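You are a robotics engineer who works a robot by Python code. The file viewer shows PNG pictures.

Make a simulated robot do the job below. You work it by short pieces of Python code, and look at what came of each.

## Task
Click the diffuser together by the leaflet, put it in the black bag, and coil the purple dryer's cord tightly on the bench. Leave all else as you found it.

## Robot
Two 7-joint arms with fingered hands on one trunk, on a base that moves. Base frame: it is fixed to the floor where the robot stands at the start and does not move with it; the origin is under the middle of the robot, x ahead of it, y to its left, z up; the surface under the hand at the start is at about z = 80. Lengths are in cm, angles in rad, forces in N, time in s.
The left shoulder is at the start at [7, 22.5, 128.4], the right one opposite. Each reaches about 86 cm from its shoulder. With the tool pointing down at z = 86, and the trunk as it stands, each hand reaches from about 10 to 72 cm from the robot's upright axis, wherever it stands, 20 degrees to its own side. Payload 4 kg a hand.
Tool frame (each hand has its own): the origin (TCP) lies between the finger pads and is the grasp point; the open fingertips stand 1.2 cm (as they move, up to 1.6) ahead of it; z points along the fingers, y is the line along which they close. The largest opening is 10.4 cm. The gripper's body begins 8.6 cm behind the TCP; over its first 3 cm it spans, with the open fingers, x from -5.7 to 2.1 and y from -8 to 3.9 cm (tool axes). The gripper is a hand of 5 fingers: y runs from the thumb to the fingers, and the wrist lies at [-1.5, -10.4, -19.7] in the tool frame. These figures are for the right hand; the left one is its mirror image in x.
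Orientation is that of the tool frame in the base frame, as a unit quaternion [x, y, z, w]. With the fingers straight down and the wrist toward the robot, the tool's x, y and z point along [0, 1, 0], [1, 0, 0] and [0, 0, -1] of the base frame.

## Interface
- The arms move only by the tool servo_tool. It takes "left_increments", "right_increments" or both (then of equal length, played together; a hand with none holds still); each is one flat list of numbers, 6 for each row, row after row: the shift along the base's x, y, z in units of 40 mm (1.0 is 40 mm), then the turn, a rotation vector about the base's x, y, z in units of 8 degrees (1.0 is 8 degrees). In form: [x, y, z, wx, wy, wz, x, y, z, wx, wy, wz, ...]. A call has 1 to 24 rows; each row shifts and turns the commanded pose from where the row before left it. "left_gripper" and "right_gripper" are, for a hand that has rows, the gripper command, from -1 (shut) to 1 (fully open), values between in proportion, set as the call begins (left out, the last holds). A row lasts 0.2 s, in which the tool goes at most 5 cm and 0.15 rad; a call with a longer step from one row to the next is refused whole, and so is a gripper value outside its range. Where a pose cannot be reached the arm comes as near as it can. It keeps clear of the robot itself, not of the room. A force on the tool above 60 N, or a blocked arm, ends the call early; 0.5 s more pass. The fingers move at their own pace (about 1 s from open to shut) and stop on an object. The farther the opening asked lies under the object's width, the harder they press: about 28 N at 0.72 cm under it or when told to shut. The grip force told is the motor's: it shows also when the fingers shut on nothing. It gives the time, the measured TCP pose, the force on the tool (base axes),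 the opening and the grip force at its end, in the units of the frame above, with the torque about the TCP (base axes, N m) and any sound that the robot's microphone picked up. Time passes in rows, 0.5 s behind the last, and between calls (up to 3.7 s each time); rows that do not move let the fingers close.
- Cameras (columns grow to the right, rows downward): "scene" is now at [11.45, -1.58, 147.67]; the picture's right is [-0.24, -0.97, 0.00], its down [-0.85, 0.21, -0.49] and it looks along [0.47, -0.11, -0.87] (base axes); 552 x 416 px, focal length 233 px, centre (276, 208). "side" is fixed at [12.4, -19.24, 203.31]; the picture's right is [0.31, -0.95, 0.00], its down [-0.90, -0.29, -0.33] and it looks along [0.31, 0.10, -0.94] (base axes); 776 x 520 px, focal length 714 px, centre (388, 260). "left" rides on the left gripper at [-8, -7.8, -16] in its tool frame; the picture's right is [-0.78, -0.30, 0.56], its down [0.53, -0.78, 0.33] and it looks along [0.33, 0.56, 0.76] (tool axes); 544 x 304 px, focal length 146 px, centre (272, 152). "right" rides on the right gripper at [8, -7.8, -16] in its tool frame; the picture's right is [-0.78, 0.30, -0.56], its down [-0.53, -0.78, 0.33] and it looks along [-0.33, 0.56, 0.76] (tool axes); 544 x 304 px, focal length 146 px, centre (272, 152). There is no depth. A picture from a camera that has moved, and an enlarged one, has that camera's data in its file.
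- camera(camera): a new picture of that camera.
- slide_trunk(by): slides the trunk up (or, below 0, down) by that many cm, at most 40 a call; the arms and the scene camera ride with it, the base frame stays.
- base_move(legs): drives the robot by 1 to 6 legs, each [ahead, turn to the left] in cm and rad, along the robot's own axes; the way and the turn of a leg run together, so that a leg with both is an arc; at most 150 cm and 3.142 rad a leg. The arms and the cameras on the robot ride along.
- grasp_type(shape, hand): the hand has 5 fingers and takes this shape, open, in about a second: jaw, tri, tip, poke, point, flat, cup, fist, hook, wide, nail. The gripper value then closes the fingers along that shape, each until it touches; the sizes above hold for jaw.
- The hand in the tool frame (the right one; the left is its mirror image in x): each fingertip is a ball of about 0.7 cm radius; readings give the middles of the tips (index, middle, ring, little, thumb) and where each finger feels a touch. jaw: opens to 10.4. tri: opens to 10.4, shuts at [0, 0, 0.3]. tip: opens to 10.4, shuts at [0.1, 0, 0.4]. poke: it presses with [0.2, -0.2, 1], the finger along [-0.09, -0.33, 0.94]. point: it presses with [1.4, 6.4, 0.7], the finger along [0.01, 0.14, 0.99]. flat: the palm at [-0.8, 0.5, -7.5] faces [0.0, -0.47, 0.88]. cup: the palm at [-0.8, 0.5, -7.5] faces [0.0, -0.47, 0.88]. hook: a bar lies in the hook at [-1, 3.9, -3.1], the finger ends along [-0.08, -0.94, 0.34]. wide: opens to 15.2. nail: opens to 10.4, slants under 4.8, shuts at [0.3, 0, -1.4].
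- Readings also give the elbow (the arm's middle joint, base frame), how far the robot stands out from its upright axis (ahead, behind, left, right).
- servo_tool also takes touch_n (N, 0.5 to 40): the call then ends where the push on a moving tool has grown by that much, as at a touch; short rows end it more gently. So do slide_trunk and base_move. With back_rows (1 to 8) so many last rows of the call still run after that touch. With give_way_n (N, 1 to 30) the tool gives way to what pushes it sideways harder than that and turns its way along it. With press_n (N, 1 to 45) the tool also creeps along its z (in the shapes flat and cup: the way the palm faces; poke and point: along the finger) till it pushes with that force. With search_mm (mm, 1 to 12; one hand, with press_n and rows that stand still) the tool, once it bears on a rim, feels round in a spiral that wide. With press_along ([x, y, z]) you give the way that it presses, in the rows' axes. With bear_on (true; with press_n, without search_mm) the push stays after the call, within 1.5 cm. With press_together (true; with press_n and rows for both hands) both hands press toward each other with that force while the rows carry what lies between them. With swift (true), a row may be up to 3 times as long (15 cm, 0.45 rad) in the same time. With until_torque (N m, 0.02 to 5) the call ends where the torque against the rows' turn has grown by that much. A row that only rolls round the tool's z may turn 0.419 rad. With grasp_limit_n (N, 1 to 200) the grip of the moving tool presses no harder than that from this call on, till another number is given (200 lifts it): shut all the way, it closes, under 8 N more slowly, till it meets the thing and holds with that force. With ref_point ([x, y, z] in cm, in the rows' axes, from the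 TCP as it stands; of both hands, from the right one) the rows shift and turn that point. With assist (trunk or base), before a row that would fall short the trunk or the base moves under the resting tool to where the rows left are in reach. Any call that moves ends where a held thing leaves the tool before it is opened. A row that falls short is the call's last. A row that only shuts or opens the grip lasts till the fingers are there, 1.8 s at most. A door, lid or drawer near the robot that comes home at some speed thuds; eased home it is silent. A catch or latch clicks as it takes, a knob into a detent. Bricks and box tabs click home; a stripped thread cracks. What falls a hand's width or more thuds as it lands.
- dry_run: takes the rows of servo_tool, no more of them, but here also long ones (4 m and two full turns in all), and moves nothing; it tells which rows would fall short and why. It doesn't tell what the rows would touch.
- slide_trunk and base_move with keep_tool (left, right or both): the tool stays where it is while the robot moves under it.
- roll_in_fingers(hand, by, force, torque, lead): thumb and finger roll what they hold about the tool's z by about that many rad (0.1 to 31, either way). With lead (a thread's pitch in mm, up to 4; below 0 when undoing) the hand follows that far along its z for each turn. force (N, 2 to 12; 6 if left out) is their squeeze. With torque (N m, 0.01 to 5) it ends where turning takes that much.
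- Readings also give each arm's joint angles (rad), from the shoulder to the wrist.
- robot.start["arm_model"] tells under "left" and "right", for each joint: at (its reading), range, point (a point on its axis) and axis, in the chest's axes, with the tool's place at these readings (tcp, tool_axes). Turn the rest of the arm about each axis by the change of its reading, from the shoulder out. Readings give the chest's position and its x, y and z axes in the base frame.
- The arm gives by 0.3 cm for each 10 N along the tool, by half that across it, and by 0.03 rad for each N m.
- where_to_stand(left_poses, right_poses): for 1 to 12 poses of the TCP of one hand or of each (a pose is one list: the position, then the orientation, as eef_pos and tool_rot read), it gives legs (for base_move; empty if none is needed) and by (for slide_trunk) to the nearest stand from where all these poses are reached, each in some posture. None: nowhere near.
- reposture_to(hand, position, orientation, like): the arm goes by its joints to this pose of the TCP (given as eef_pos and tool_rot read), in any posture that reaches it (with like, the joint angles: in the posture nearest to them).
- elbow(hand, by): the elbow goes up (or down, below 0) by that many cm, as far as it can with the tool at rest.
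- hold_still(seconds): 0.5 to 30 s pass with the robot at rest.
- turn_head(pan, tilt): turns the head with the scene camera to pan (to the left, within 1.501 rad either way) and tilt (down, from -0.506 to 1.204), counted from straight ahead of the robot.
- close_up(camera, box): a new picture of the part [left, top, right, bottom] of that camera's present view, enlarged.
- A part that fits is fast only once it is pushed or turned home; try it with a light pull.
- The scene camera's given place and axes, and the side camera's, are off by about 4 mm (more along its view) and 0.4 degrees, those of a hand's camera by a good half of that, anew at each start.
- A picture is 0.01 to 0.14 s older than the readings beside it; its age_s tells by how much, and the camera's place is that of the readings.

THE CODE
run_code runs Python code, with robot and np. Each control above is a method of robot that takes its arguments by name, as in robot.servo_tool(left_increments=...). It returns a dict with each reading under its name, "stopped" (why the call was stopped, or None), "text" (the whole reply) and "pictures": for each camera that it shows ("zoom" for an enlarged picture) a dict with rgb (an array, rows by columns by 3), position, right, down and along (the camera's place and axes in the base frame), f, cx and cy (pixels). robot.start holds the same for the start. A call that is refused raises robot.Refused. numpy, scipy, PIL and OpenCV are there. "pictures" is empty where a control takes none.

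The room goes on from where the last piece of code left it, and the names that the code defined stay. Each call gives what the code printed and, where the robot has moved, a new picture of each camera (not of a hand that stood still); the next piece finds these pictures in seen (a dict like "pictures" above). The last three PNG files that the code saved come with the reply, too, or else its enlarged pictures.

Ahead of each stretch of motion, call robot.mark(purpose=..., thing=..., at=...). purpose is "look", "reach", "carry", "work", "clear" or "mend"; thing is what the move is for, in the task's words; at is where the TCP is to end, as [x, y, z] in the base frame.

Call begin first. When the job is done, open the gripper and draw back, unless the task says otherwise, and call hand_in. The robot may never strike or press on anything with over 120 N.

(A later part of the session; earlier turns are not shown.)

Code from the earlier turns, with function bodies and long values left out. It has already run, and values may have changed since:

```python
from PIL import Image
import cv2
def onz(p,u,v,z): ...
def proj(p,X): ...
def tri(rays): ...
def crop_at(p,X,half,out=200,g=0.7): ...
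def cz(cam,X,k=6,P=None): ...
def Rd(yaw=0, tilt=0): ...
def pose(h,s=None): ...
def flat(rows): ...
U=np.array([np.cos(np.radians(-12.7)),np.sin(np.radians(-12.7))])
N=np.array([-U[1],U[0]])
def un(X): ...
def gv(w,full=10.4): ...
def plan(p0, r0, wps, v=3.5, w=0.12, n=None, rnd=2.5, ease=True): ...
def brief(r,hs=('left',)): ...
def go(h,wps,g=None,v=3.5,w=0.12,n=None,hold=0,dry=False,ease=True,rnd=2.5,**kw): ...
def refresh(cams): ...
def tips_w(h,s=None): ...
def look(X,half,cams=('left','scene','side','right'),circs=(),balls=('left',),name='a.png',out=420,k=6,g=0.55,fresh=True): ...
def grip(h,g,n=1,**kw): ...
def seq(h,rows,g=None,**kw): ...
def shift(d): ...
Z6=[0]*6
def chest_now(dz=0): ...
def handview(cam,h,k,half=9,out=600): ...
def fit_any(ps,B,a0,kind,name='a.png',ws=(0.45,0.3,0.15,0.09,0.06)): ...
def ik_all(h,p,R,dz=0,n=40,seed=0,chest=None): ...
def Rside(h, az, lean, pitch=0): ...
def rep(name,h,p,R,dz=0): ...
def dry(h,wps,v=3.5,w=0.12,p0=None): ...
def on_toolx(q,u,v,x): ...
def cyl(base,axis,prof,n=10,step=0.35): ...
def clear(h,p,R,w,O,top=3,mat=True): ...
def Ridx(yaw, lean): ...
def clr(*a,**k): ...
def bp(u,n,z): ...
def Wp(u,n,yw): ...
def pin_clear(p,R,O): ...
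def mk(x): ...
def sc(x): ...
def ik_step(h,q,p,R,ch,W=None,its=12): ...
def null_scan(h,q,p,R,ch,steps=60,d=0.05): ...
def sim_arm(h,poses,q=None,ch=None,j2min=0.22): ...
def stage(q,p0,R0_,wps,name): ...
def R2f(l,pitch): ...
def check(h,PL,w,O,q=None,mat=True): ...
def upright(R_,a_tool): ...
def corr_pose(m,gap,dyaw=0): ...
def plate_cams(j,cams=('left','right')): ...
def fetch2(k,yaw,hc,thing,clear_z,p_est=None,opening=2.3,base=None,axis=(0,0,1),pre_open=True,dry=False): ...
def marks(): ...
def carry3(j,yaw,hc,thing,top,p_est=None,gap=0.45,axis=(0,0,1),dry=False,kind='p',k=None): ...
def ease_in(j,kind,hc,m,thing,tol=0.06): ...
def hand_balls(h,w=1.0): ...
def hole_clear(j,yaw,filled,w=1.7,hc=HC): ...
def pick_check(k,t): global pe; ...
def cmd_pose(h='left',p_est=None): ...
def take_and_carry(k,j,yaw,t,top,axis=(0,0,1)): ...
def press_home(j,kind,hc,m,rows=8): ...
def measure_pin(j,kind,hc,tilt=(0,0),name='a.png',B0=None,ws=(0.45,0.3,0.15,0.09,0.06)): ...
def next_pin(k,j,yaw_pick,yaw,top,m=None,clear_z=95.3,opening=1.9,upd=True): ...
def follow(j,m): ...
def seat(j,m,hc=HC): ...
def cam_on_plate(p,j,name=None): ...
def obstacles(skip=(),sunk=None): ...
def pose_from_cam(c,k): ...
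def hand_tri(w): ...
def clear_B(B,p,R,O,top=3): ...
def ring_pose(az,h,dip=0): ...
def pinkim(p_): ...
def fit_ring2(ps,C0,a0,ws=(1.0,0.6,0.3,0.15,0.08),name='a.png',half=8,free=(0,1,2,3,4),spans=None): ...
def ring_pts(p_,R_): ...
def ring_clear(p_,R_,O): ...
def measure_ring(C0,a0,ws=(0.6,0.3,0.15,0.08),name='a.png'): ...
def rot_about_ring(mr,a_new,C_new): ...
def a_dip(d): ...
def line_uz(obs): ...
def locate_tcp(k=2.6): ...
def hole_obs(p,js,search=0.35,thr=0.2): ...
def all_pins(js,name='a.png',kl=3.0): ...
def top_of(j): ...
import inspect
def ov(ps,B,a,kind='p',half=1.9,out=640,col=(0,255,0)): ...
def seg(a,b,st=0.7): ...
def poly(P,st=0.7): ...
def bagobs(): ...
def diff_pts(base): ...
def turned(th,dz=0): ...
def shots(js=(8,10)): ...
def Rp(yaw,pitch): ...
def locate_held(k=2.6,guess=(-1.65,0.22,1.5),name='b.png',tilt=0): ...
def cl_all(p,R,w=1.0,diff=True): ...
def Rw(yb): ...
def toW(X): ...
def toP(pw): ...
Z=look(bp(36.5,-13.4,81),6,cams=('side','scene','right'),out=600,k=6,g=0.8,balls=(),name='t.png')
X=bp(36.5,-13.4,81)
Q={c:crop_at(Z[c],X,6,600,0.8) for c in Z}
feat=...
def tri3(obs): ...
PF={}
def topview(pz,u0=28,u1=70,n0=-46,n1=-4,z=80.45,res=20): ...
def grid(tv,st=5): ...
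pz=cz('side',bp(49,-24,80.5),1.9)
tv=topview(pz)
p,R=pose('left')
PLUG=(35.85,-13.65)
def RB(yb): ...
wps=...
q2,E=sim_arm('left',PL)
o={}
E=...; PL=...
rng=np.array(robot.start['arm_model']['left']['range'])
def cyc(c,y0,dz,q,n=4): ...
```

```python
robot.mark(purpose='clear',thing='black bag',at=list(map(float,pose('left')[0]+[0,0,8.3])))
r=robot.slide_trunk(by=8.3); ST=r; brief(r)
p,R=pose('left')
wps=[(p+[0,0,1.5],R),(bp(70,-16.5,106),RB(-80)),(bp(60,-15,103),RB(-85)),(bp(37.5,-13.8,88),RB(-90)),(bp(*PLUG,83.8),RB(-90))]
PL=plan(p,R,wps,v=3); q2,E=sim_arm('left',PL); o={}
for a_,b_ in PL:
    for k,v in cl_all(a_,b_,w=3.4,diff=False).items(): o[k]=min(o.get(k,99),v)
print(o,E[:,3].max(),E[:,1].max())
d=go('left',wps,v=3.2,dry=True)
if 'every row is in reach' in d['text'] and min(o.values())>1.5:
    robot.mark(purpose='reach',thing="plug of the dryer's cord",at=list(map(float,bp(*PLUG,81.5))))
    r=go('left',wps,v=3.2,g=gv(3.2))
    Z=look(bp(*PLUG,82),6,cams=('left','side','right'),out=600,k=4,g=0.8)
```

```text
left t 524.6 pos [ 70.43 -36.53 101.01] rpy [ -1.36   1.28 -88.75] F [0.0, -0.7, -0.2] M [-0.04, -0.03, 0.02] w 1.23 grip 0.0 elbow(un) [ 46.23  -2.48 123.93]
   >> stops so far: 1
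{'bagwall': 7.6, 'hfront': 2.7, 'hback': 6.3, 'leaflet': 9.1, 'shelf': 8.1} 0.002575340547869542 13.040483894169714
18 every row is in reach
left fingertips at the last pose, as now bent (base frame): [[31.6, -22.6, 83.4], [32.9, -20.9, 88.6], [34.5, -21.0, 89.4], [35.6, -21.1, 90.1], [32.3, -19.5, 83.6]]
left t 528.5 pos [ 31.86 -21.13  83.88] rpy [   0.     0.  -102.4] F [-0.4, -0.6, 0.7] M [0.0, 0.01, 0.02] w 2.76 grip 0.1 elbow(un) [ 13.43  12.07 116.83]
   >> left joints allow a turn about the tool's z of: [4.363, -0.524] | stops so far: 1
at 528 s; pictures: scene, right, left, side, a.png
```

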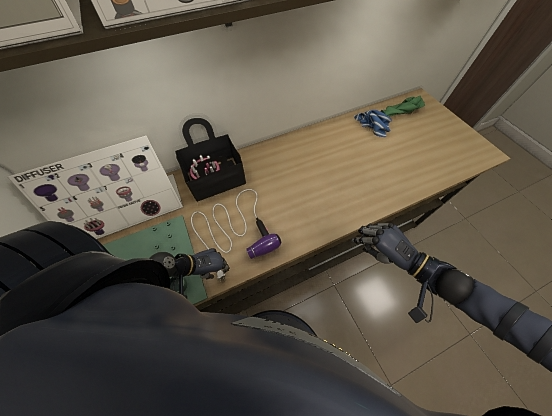

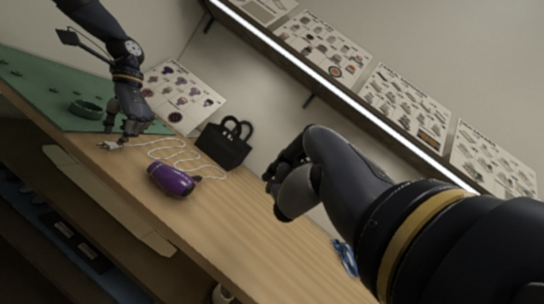

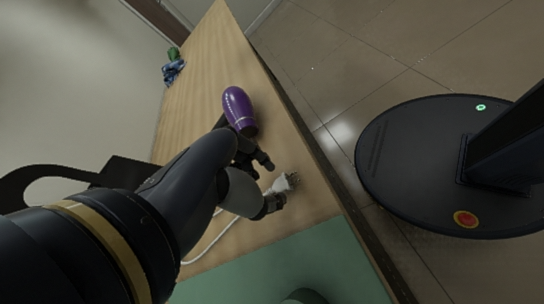

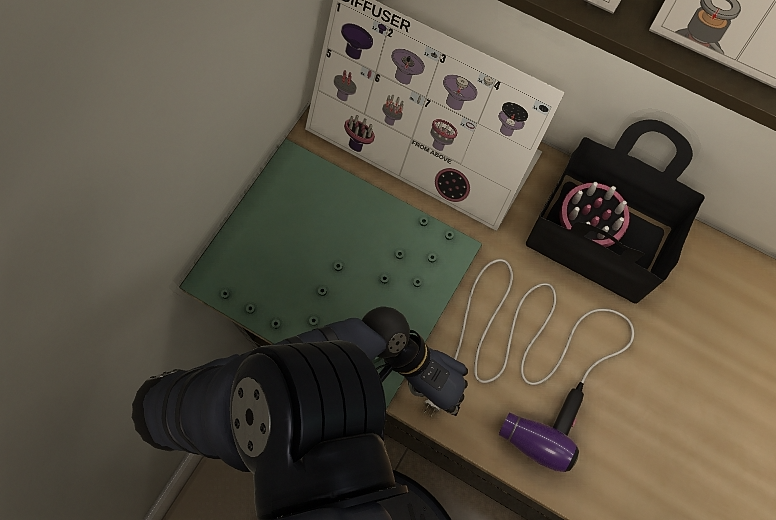

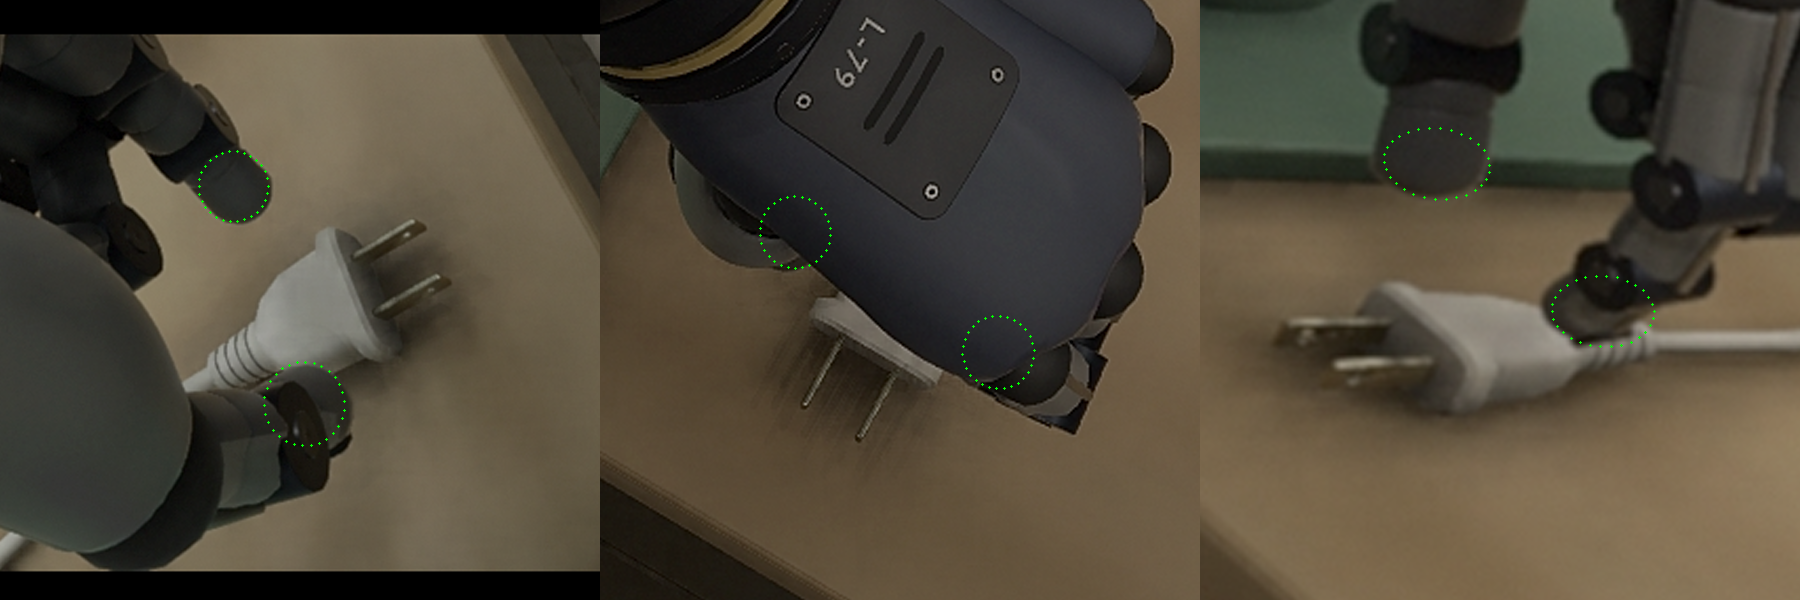

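```python
def plug_pts(c,ang,z=80.95):
    # c: (u,n) of the pinch point; ang: bench angle of the cord's exit (deg)
    a_=np.radians(ang); e1=np.array([np.cos(a_),np.sin(a_)]); e2=np.array([-e1[1],e1[0]])
    L=[(-1.0,1.42),(-0.6,1.42),(-0.6,1.18),(0.7,1.05),(1.4,0.8),(1.75,0.5),(3.05,0.38),(3.05,-0.38),(1.75,-0.5),(1.4,-0.8),(0.7,-1.05),(-0.6,-1.18),(-0.6,-1.42),(-1.0,-1.42),(-1.0,1.42)]
    P=poly([bp(*(np.array(c)+x*e1+y*e2),z) for x,y in L],0.12)
    for s in (1,-1): P=np.vstack([P,poly([bp(*(np.array(c)+x*e1+s*0.64*e2),z) for x in (-1.0,-2.6)],0.12)])
    return P
def show_plug(c,ang,cams=('left','side'),half=5,out=600,k=4,name='a.png',fresh=True):
    ims=[]
    for cam in cams:
        if fresh: refresh([cam])
        q=crop_at(cz(cam,bp(*c,81),k),bp(*c,81),half,out,0.7)
        for u_,v_ in proj(q,plug_pts(c,ang)): cv2.circle(q['rgb'],(int(u_),int(v_)),1,(255,0,0),-1)
        ims.append(q['rgb'])
    Image.fromarray(np.hstack(ims)).save(name)
show_plug(PLUG,0,cams=('left','side','right'))
print(un(pose('left')[0]),un(tips_w('left')[0]),un(tips_w('left')[4]))
```

```text
[ 35.73 -13.61  83.88] [ 35.72 -15.85  83.42] [ 35.7  -11.24  83.55]
at 528 s; pictures: a.png
```

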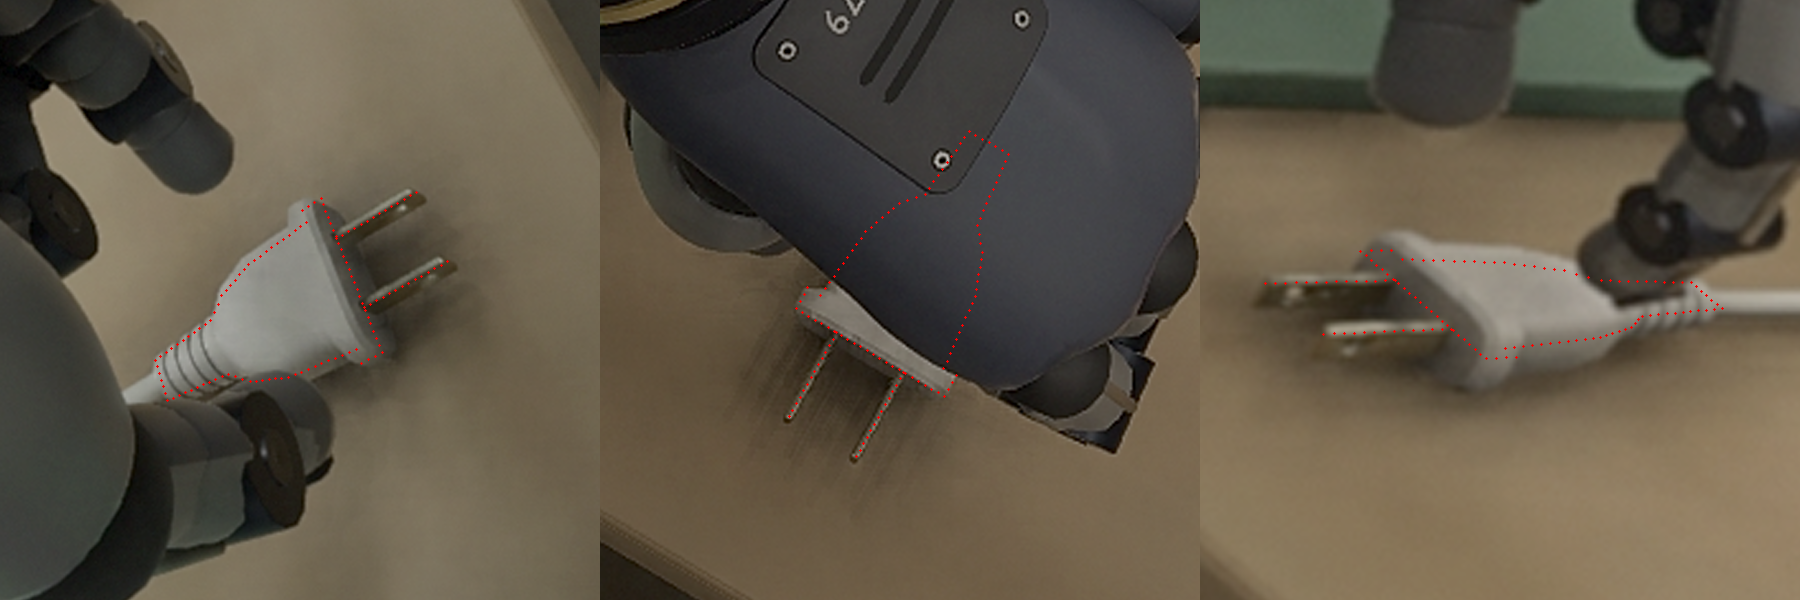

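```python
p,R=pose('left'); d=bp(35.92,-13.65,81.7)-p
r=seq('left',[shift([d[0],d[1],d[2]*0.45]),shift([0,0,d[2]*0.35]),shift([0,0,d[2]*0.2])]+[shift([0,0,-0.2])]*4+[shift([0,0,0.15])],touch_n=3,back_rows=1)
r=grip('left',-1,n=1,grasp_limit_n=8)
print(r['left_fingertips'],un(pose('left')[0]))
Z=look(bp(*PLUG,81.5),5,cams=('left','right'),out=600,k=4,g=0.8)
```

```text
left t 530.9 pos [ 32.11 -21.22  81.26] rpy [   0.     0.  -102.4] F [0.0, -0.4, -0.1] M [-0.05, 0.01, -0.04] w 2.98 grip 0.1 elbow(un) [ 14.32  10.64 115.78]
   >> left_touch: [[-0.24, 2.6, 1.29], -, -, -, -] | left joints allow a turn about the tool's z of: [4.363, -0.524] | stops so far: 1 | stopped in row 8 (left hand): the force on the tool changed by as much as was asked; the commanded pose now lies on the row's line, as far along as the tool got
   STOPPED: stopped in row 8 (left hand): the force on the tool changed by as much as was asked; the commanded pose now lies on the row's line, as far along as the tool got
left t 532.0 pos [ 32.12 -21.21  81.26] rpy [   0.     0.  -102.4] F [-0.7, -1.1, 0.2] M [-0.04, 0.06, 0.0] w 2.07 grip 8.1 elbow(un) [ 14.11  10.73 115.87]
   >> left_mean force: [-0.24, -0.6, 1.37] | left_touch: [[0.04, 1.3, 0.55], -, -, -, [-0.03, -1.5, 0.24]] | right_mean force: [-0.12, -0.22, 0.08] | left joints allow a turn about the tool's z of: [4.363, -0.524] | stops so far: 1
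[[0.04, 1.7, 0.44], [0.92, -0.35, -5.24], [2.47, -0.68, -6.06], [3.65, -0.68, -6.62], [-0.05, -2.06, 0.36]] [ 36.   -13.63  81.26]
at 532 s; pictures: scene, left, side, a.png
```

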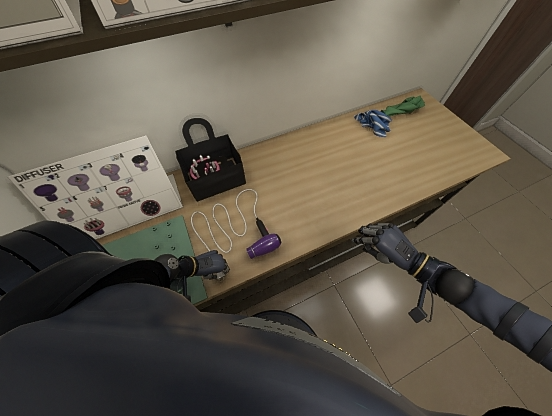

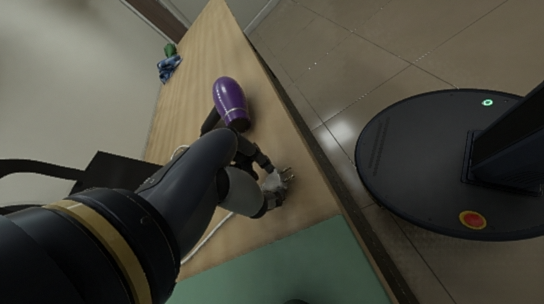

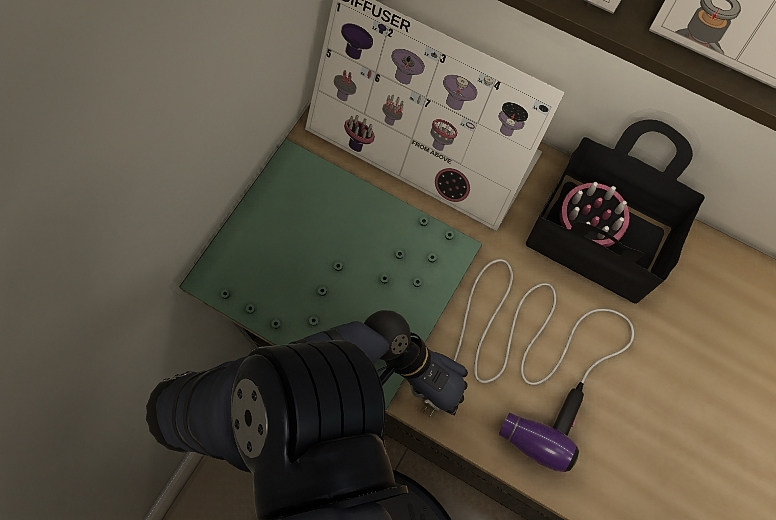

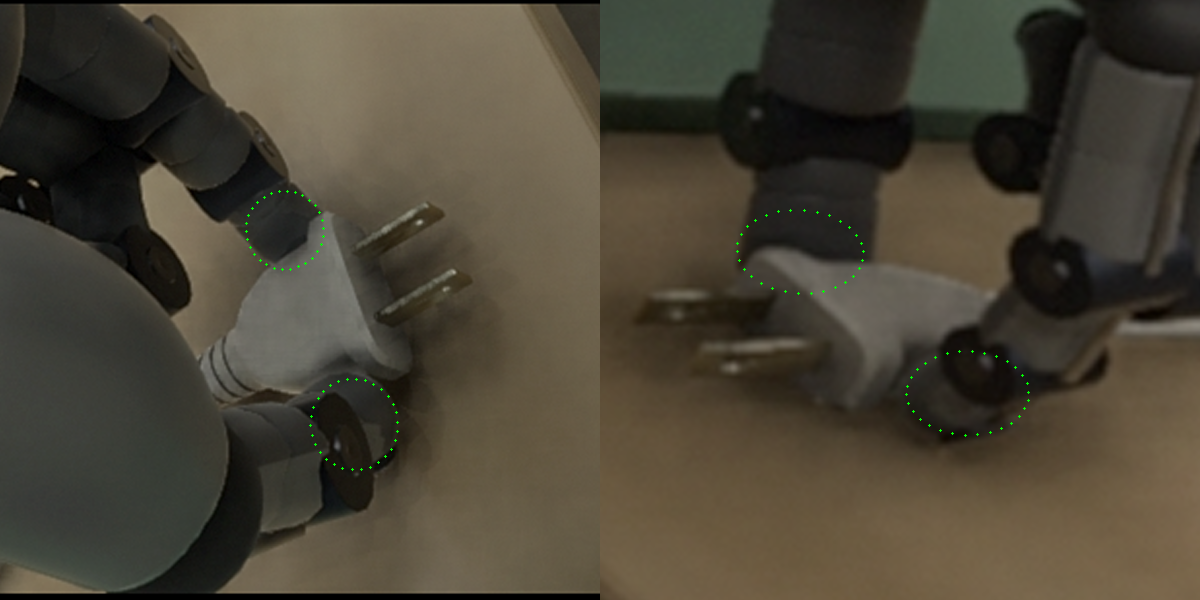

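```python
ZW=81.38
def yawb(h='left'):
    R=pose(h)[1]; y=R.apply([0,1,0]); return np.degrees(np.arctan2(y[1],y[0]))+12.71
def turn_rows(deg,d=(0,0,0),wmax=0.30,dz0=0,dz1=0):
    # a smooth turn about the vertical; any shift rides on rows of at most 0.145 rad
    a_=np.radians(abs(deg)); s=np.sign(deg); d=np.array(d,float); L=np.linalg.norm(d)
    ns=max(2,int(np.ceil(L/1.3))) if L>0.02 or dz0 else 1
    head=[0.09]+[0.145]*(ns-1); tail=[0.145,0.07]
    rest=a_-sum(head)-sum(tail); n=int(np.ceil(rest/wmax)); w=head+[rest/n]*n+tail
    rows=[]
    for i,x in enumerate(w):
        t=d/ns+[0,0,dz0/ns] if i<ns else (np.array([0,0,dz1/2]) if i>=len(w)-2 else np.zeros(3))
        rows.append(list(t/4)+[0,0,s*x/np.radians(8)])
    return rows
def do_rows(rows,**kw):
    d=robot.dry_run(left_increments=flat(rows))
    if 'every row is in reach' not in d['text']: print(len(rows),d['text']); return None
    return seq('left',rows,**kw)
def coil_view(c,name='a.png',half=9):
    refresh(['left','side','scene','right']); ims=[]
    tv=topview(cz('side',bp(49,-24,80.5),1.9),z=80.3,res=17); ims.append(grid(tv))
    h=ims[0].shape[0]
    ims.append(crop_at(cz('left',bp(*c,80.5),2.0),bp(*c,80.5),half,h,0.7)['rgb'])
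    Image.fromarray(np.hstack(ims)).save(name)
p,R=pose('left'); C=(37.4,-14.6)
robot.mark(purpose='work',thing="coil the dryer's cord",at=list(map(float,bp(*C,ZW))))
rows=turn_rows(60-yawb(),bp(*C,ZW)-p); print(len(rows))
r=do_rows(rows); print(yawb(),r['left_joint angles'])
coil_view(C)
```

```text
12
left t 537.0 pos [ 33.29 -22.47  81.32] rpy [-0.26  0.02 47.08] F [0.7, -0.7, 0.1] M [-0.02, 0.04, 0.01] w 2.1 grip 8.3 elbow(un) [ 11.08  -1.48 112.29]
   >> left_touch: [[0.02, 1.42, 0.41], -, -, -, [-0.03, -1.26, 0.27]] | left joints allow a turn about the tool's z of: [6.283, -0.175] | stops so far: 1
59.78782209964381 [-0.354, -0.093, -0.04, 1.616, -0.723, -1.494, 1.984]
at 538 s; pictures: scene, left, side, a.png
```

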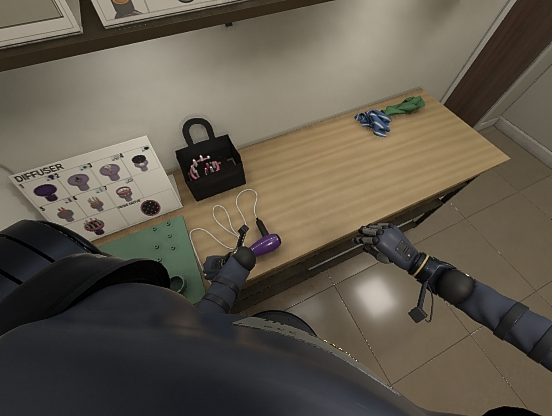

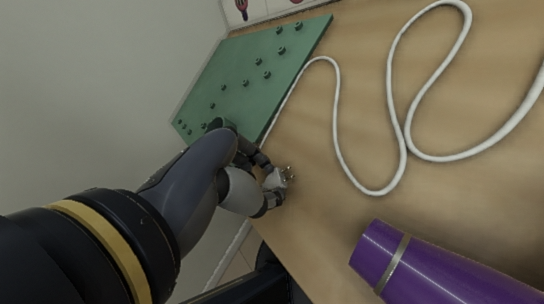

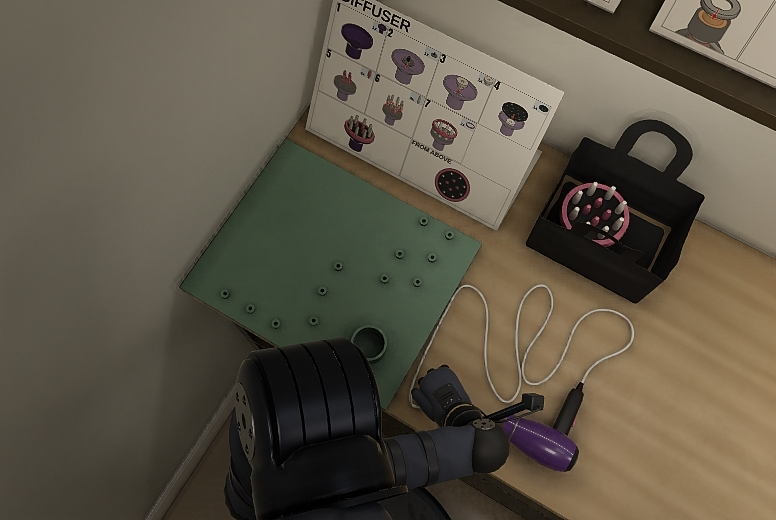

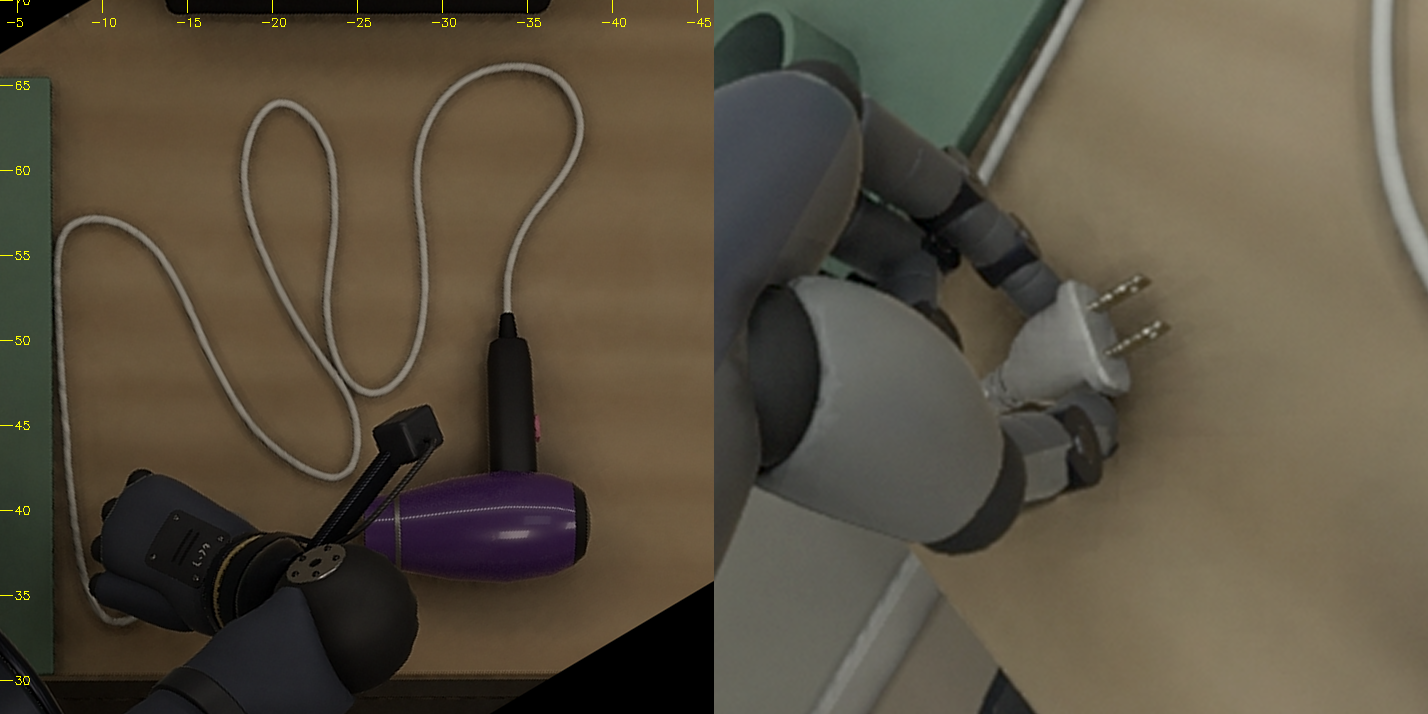

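```python
def back(deg=-180,up=1.9,w=3.05,d=(0,0,0)):
    p,R=pose('left')
    robot.mark(purpose='reach',thing="plug of the dryer's cord",at=list(map(float,p+np.array(d))))
    rows=[Z6,shift([0,0,up*0.6])]+turn_rows(deg,d,wmax=0.40,dz0=up*0.4)
    return do_rows(rows,g=gv(w))
ang=yawb()+90
r=back(); print(yawb(),r['left_joint angles'],un(pose('left')[0]))
show_plug(C,ang,cams=('left','right'),half=7,k=3,name='b.png')
coil_view(C)
```

```text
left t 541.7 pos [ 33.19 -22.22  83.29] rpy [  -0.08    0.21 -132.96] F [-0.8, 0.7, 0.8] M [0.01, -0.02, 0.0] w 2.88 grip 0.1 elbow(un) [ 45.67   9.19 129.76]
   >> left joints allow a turn about the tool's z of: [4.014, -4.014] | stops so far: 1
-120.25423302935747 [0.515, 1.133, -1.728, 1.613, -0.634, 0.194, 1.103] [ 37.26 -14.38  83.29]
at 542 s; pictures: scene, left, side, b.png, a.png
```

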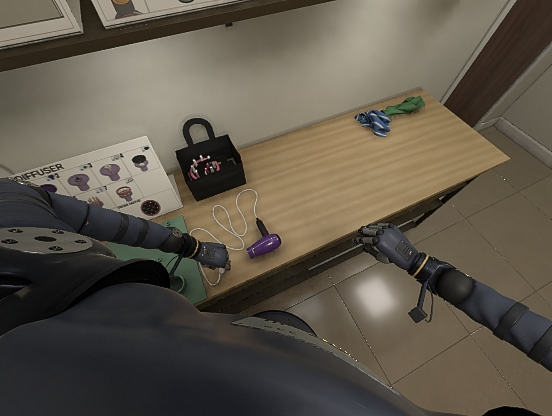

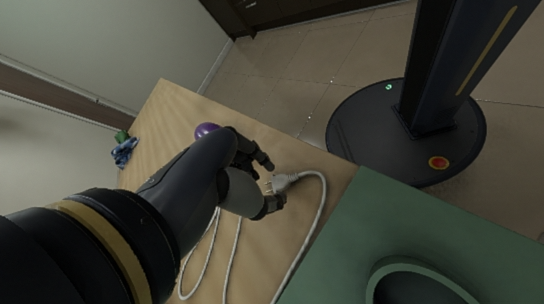

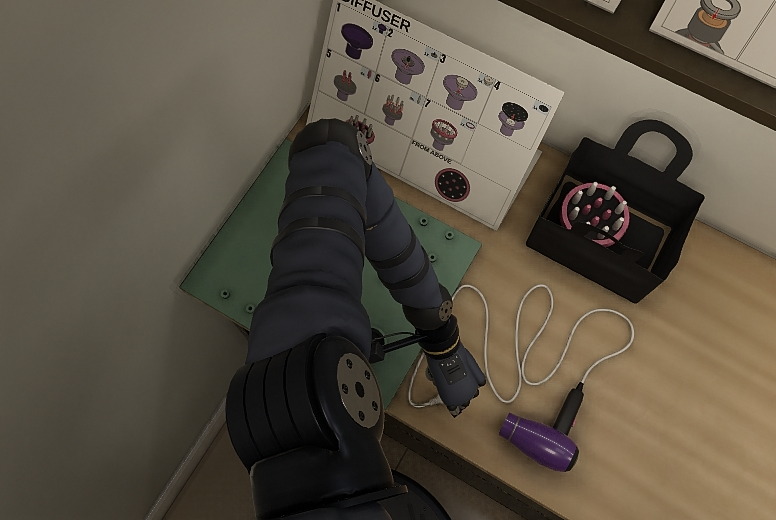

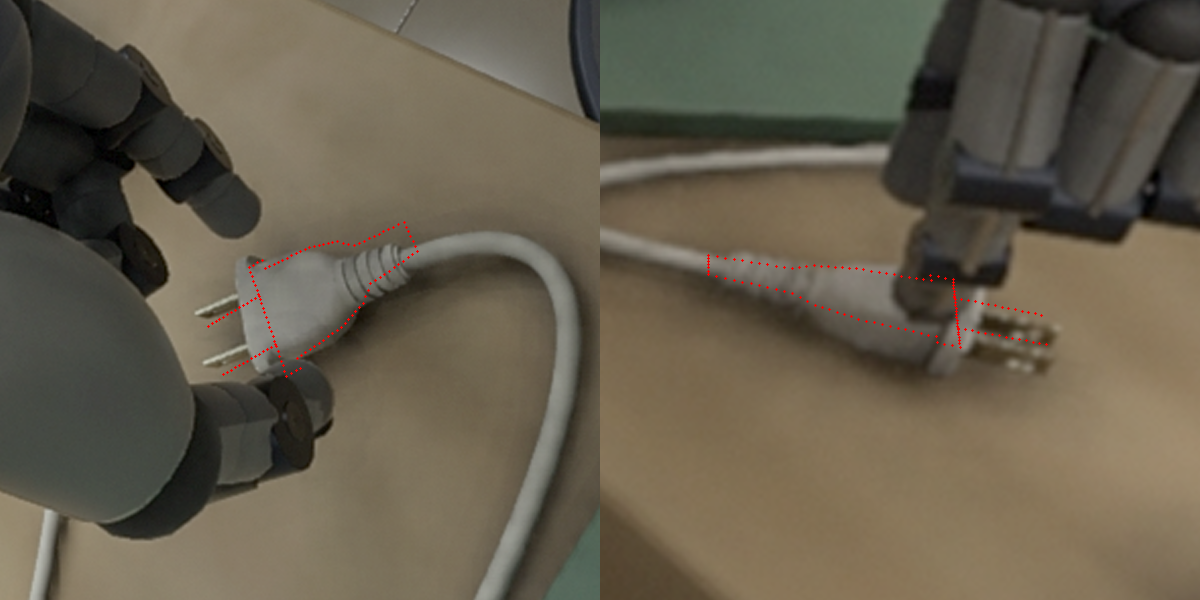

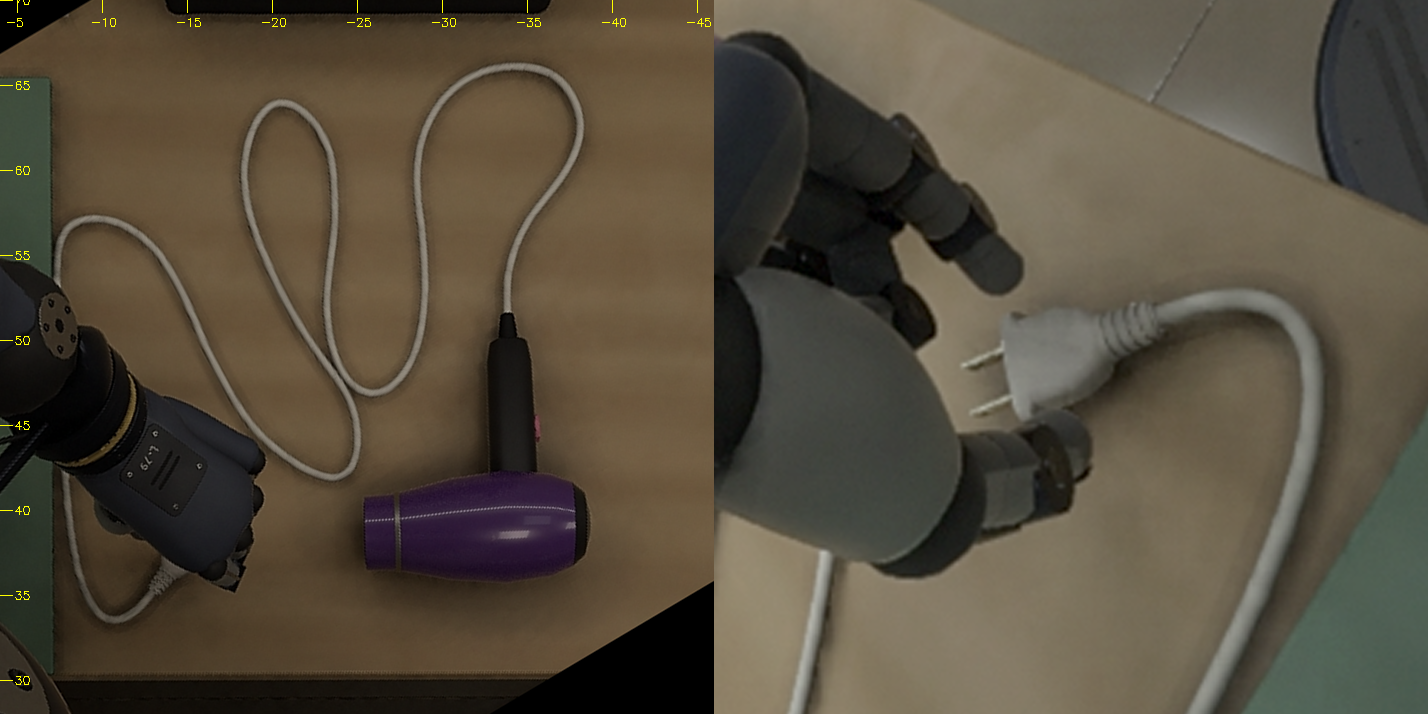

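```python
def regrip(c,dyaw=0,zg=81.33):
    p,R=pose('left'); d=bp(*c,zg)-p; w=np.radians(dyaw)/np.radians(8)
    rows=[list(np.array([d[0],d[1],d[2]*0.35])/4)+[0,0,w*0.6],list(np.array([0,0,d[2]*0.4])/4)+[0,0,w*0.4],shift([0,0,d[2]*0.25])]
    r=seq('left',rows,touch_n=4,quiet=True)
    if r['stopped']: brief(r); return False
    r=grip('left',-1,n=1,grasp_limit_n=8,quiet=True); print('grip w',r['left_gripper_width'],'F',r['left_mean force'],'touch',r.get('left_touch'),un(pose('left')[0]))
    return 1.7<r['left_gripper_width']<2.7
def stroke(c,y1=60,z=None):
    p,R=pose('left'); z=z or ZW
    robot.mark(purpose='work',thing="coil the dryer's cord",at=list(map(float,bp(*c,z))))
    return do_rows(turn_rows(y1-yawb(),bp(*c,z)-p,wmax=0.33))
if regrip((37.35,-14.55)):
    C=(38.0,-15.2); r=stroke(C)
    coil_view(C,name='t.png')
    ang+=180
    r=back(); show_plug(C,ang,cams=('left','right'),half=7,k=3,name='b.png'); coil_view(C)
```

```text
grip w 2.21 F [-0.26, -0.24, 0.43] touch [[-0.07, 1.3, 0.44], None, None, None, [-0.07, -1.37, 0.31]] [ 37.41 -14.74  81.27]
left t 547.3 pos [ 33.66 -23.25  81.28] rpy [-0.11 -0.04 47.29] F [0.9, -0.1, 1.1] M [0.01, 0.02, -0.04] w 2.05 grip 8.2 elbow(un) [ 19.37   2.96 111.81]
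   >> left_touch: [[0.03, 1.38, 0.36], -, -, -, [-0.02, -1.34, 0.35]] | left joints allow a turn about the tool's z of: [6.283, -1.571] | stops so far: 1
left t 551.1 pos [ 33.79 -23.22  83.34] rpy [   0.      0.   -132.82] F [0.7, -0.8, -0.3] M [-0.01, 0.0, -0.01] w 3.17 grip 0.0 elbow(un) [ 46.18   8.87 129.88]
   >> left joints allow a turn about the tool's z of: [4.014, -4.189] | stops so far: 1
at 551 s; pictures: scene, left, side, t.png, b.png, a.png
```

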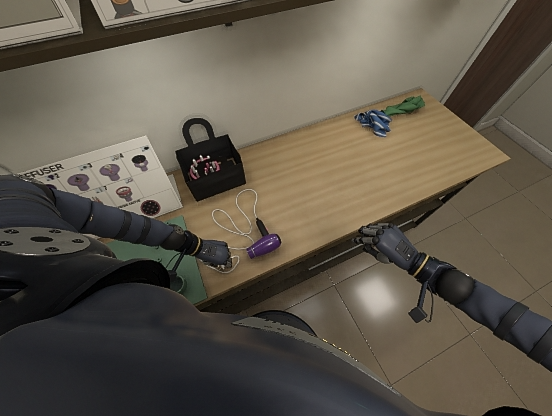

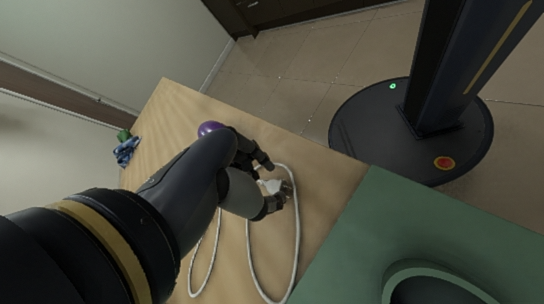

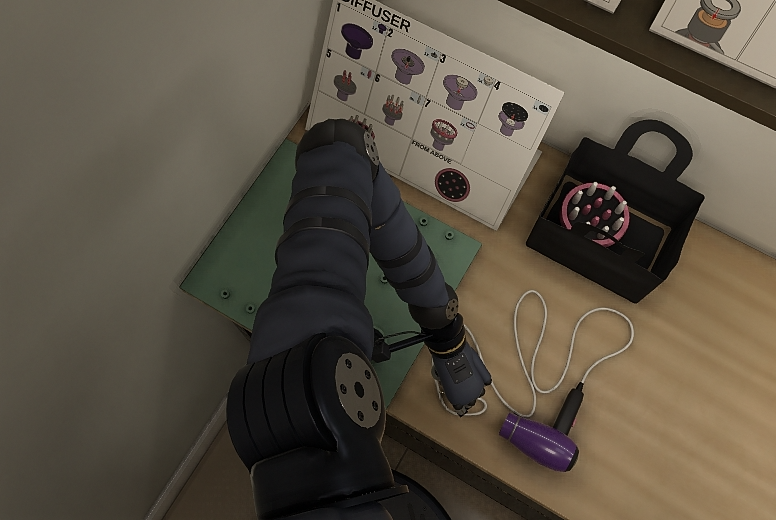

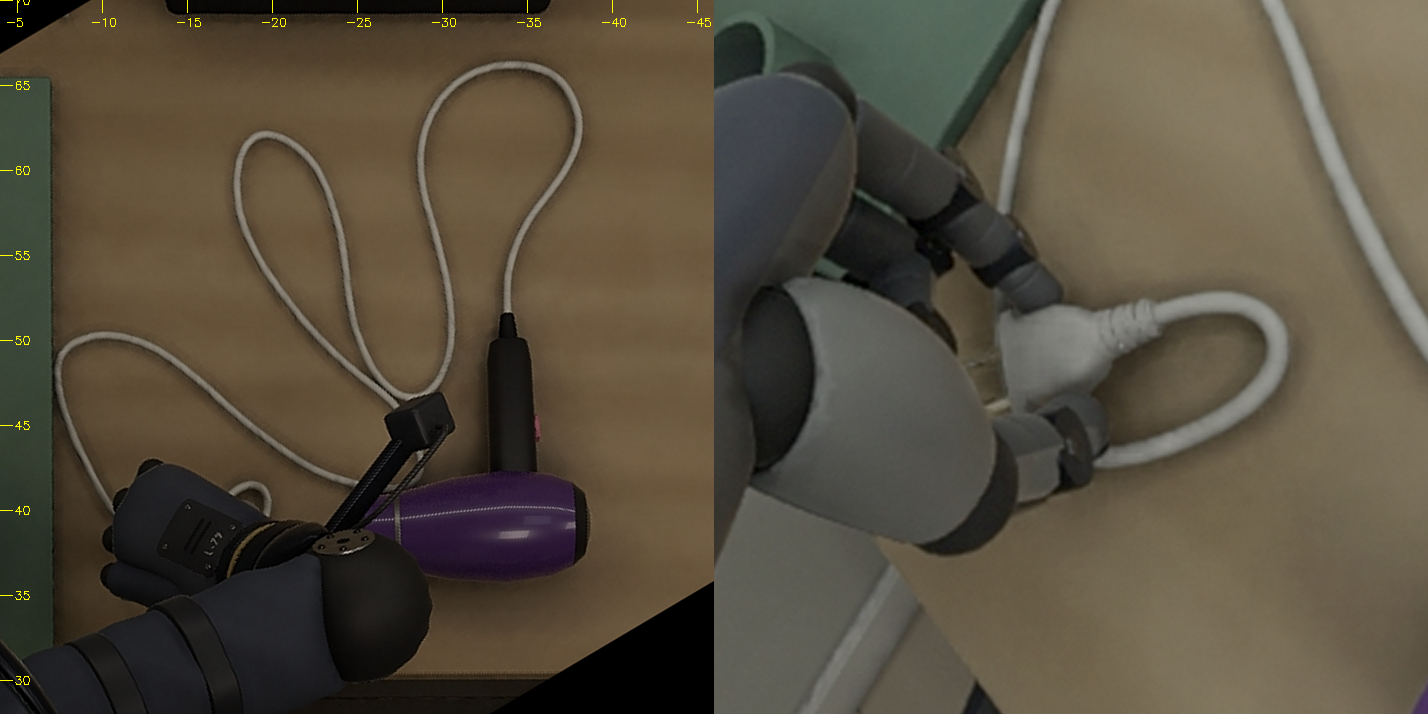

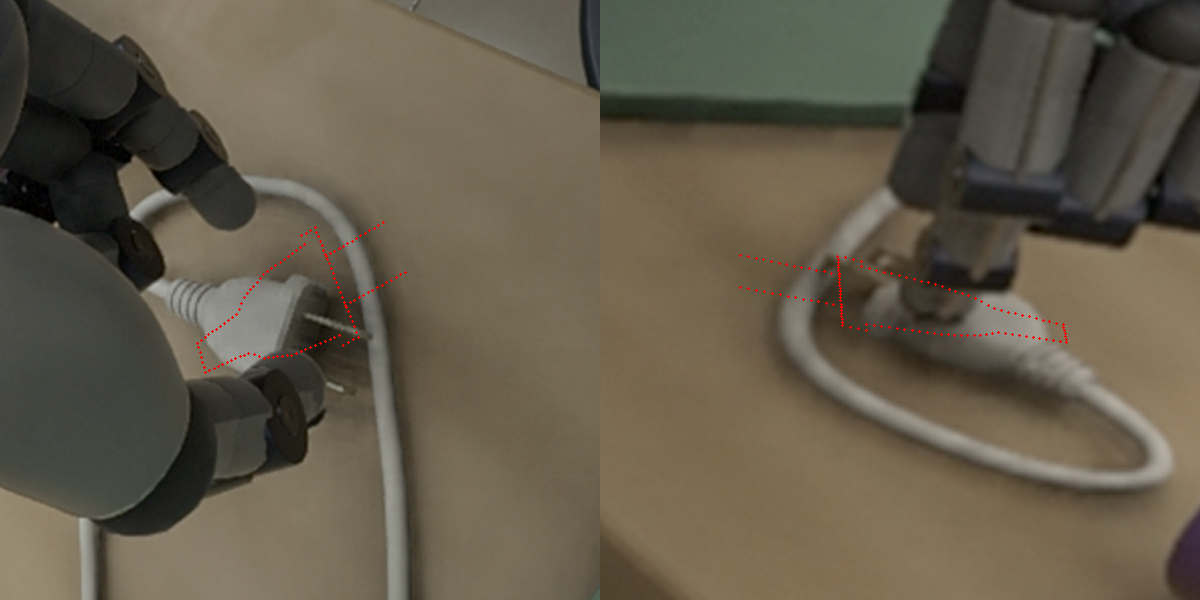

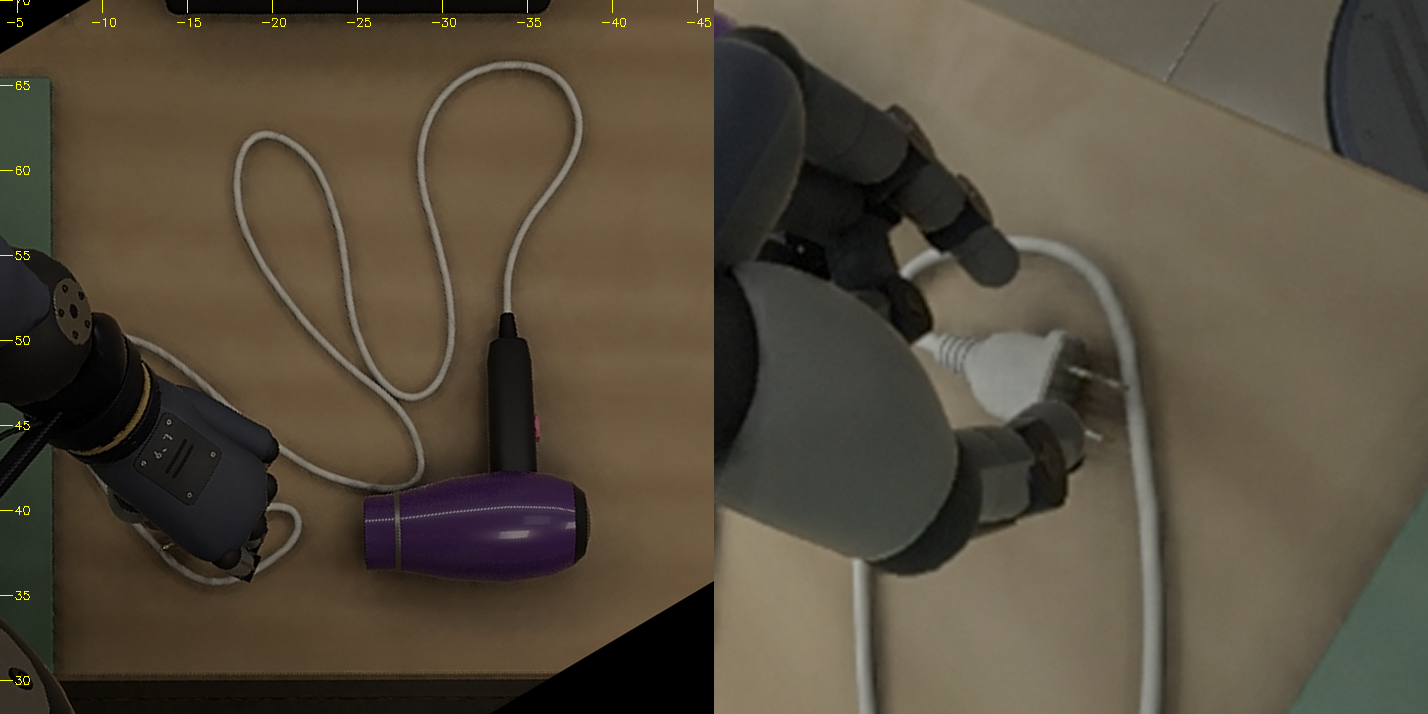

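```python
def tv_left(c,half=7,z=80.95,res=50,est=None,cam='left'):
    pz=cz(cam,bp(*c,z),2.4 if cam=='left' else 5); tv=topview(pz,c[0]-half,c[0]+half,c[1]-half,c[1]+half,z,res)
    im=(255*(tv['rgb']/255.)**0.7).astype(np.uint8); im=np.ascontiguousarray(im)
    f=lambda u,n:(int((tv['n1']-n)*res),int((tv['u1']-u)*res))
    for u in range(int(c[0]-half)+1,int(c[0]+half)+1):
        cv2.putText(im,str(u),(2,f(u,0)[1]+4),0,0.4,(255,255,0),1)
        for n in range(int(c[1]-half),int(c[1]+half)+1): cv2.circle(im,f(u,n),1,(0,255,255),-1)
    for n in range(int(c[1]-half),int(c[1]+half)+1): cv2.putText(im,str(n),(f(0,n)[0]-12,12),0,0.4,(255,255,0),1)
    if est is not None:
        for X in plug_pts(est[:2],est[2]): cv2.circle(im,f(*un(X)[:2]),1,(255,0,0),-1)
    return im
# silhouette fit of the plug
def plug_hulls(c,ang):
    a_=np.radians(ang); e1=np.array([np.cos(a_),np.sin(a_)]); e2=np.array([-e1[1],e1[0]]); t=np.linspace(0,2*np.pi,16,endpoint=False)
    def sec(x,w,h):
        y=w*np.sign(np.cos(t))*np.abs(np.cos(t))**0.5; z=h*np.sign(np.sin(t))*np.abs(np.sin(t))**0.5
        P2=np.array(c)+x*e1+y[:,None]*e2; return np.c_[P2[:,0]*U[0]+P2[:,1]*N[0],P2[:,0]*U[1]+P2[:,1]*N[1],80.72+z]
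    return [np.vstack([sec(-1.0,1.42,0.78),sec(-0.6,1.42,0.78)]),np.vstack([sec(-0.6,1.18,0.68),sec(0.7,1.05,0.62),sec(1.4,0.8,0.52),sec(1.75,0.5,0.42)]),np.vstack([sec(1.75,0.45,0.42),sec(3.05,0.36,0.33)])]
def fit_plug(c0,a0,dc=1.6,da=70,name='b.png'):
    refresh(['left']); q=crop_at(cz('left',bp(*c0,81),2.6),bp(*c0,81),7,280,1.0); im=q['rgb'].astype(np.float32)
    mx=im.max(2); sat=(mx-im.min(2))/(mx+1); L=im.mean(2)
    wood=(im[...,0]-im[...,2])/(mx+1)>0.2
    white=(~wood)&(L>np.percentile(L[~wood],60))&(im[...,1]-im[...,0]<8)
    S=np.where(wood,-1.0,np.where(white,1.0,0.1)).astype(np.float32)
    def sc(x):
        m=np.zeros(S.shape,np.uint8)
        for Hh in plug_hulls(x[:2],x[2]): cv2.fillConvexPoly(m,cv2.convexHull(np.round((proj(q,Hh)-0.5)*8).astype(np.int32)),1,shift=3)
        ring=cv2.dilate(m,np.ones((7,7),np.uint8))-m
        return (S*m).sum()-0.7*(np.minimum(S,0.3)*ring).sum()
    cand=[(c0[0]+i,c0[1]+j,a0+k) for i in np.arange(-dc,dc+.01,0.4) for j in np.arange(-dc,dc+.01,0.4) for k in np.arange(-da,21,10)]
    x=np.array(max(cand,key=sc))
    for st in (0.2,0.1,0.05):
        for it in range(4):
            x=np.array(max([x+np.array([i*st,j*st,k*st*25]) for i in(-1,0,1) for j in(-1,0,1) for k in(-1,0,1)],key=sc))
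    Image.fromarray(tv_left(x[:2],est=x)).save(name); print('plug',x.round(2),round(sc(x))); return x
est=fit_plug(C,ang)
```

```text
plug [ 39.25 -16.45 287.29] 1897
at 551 s; pictures: b.png
```

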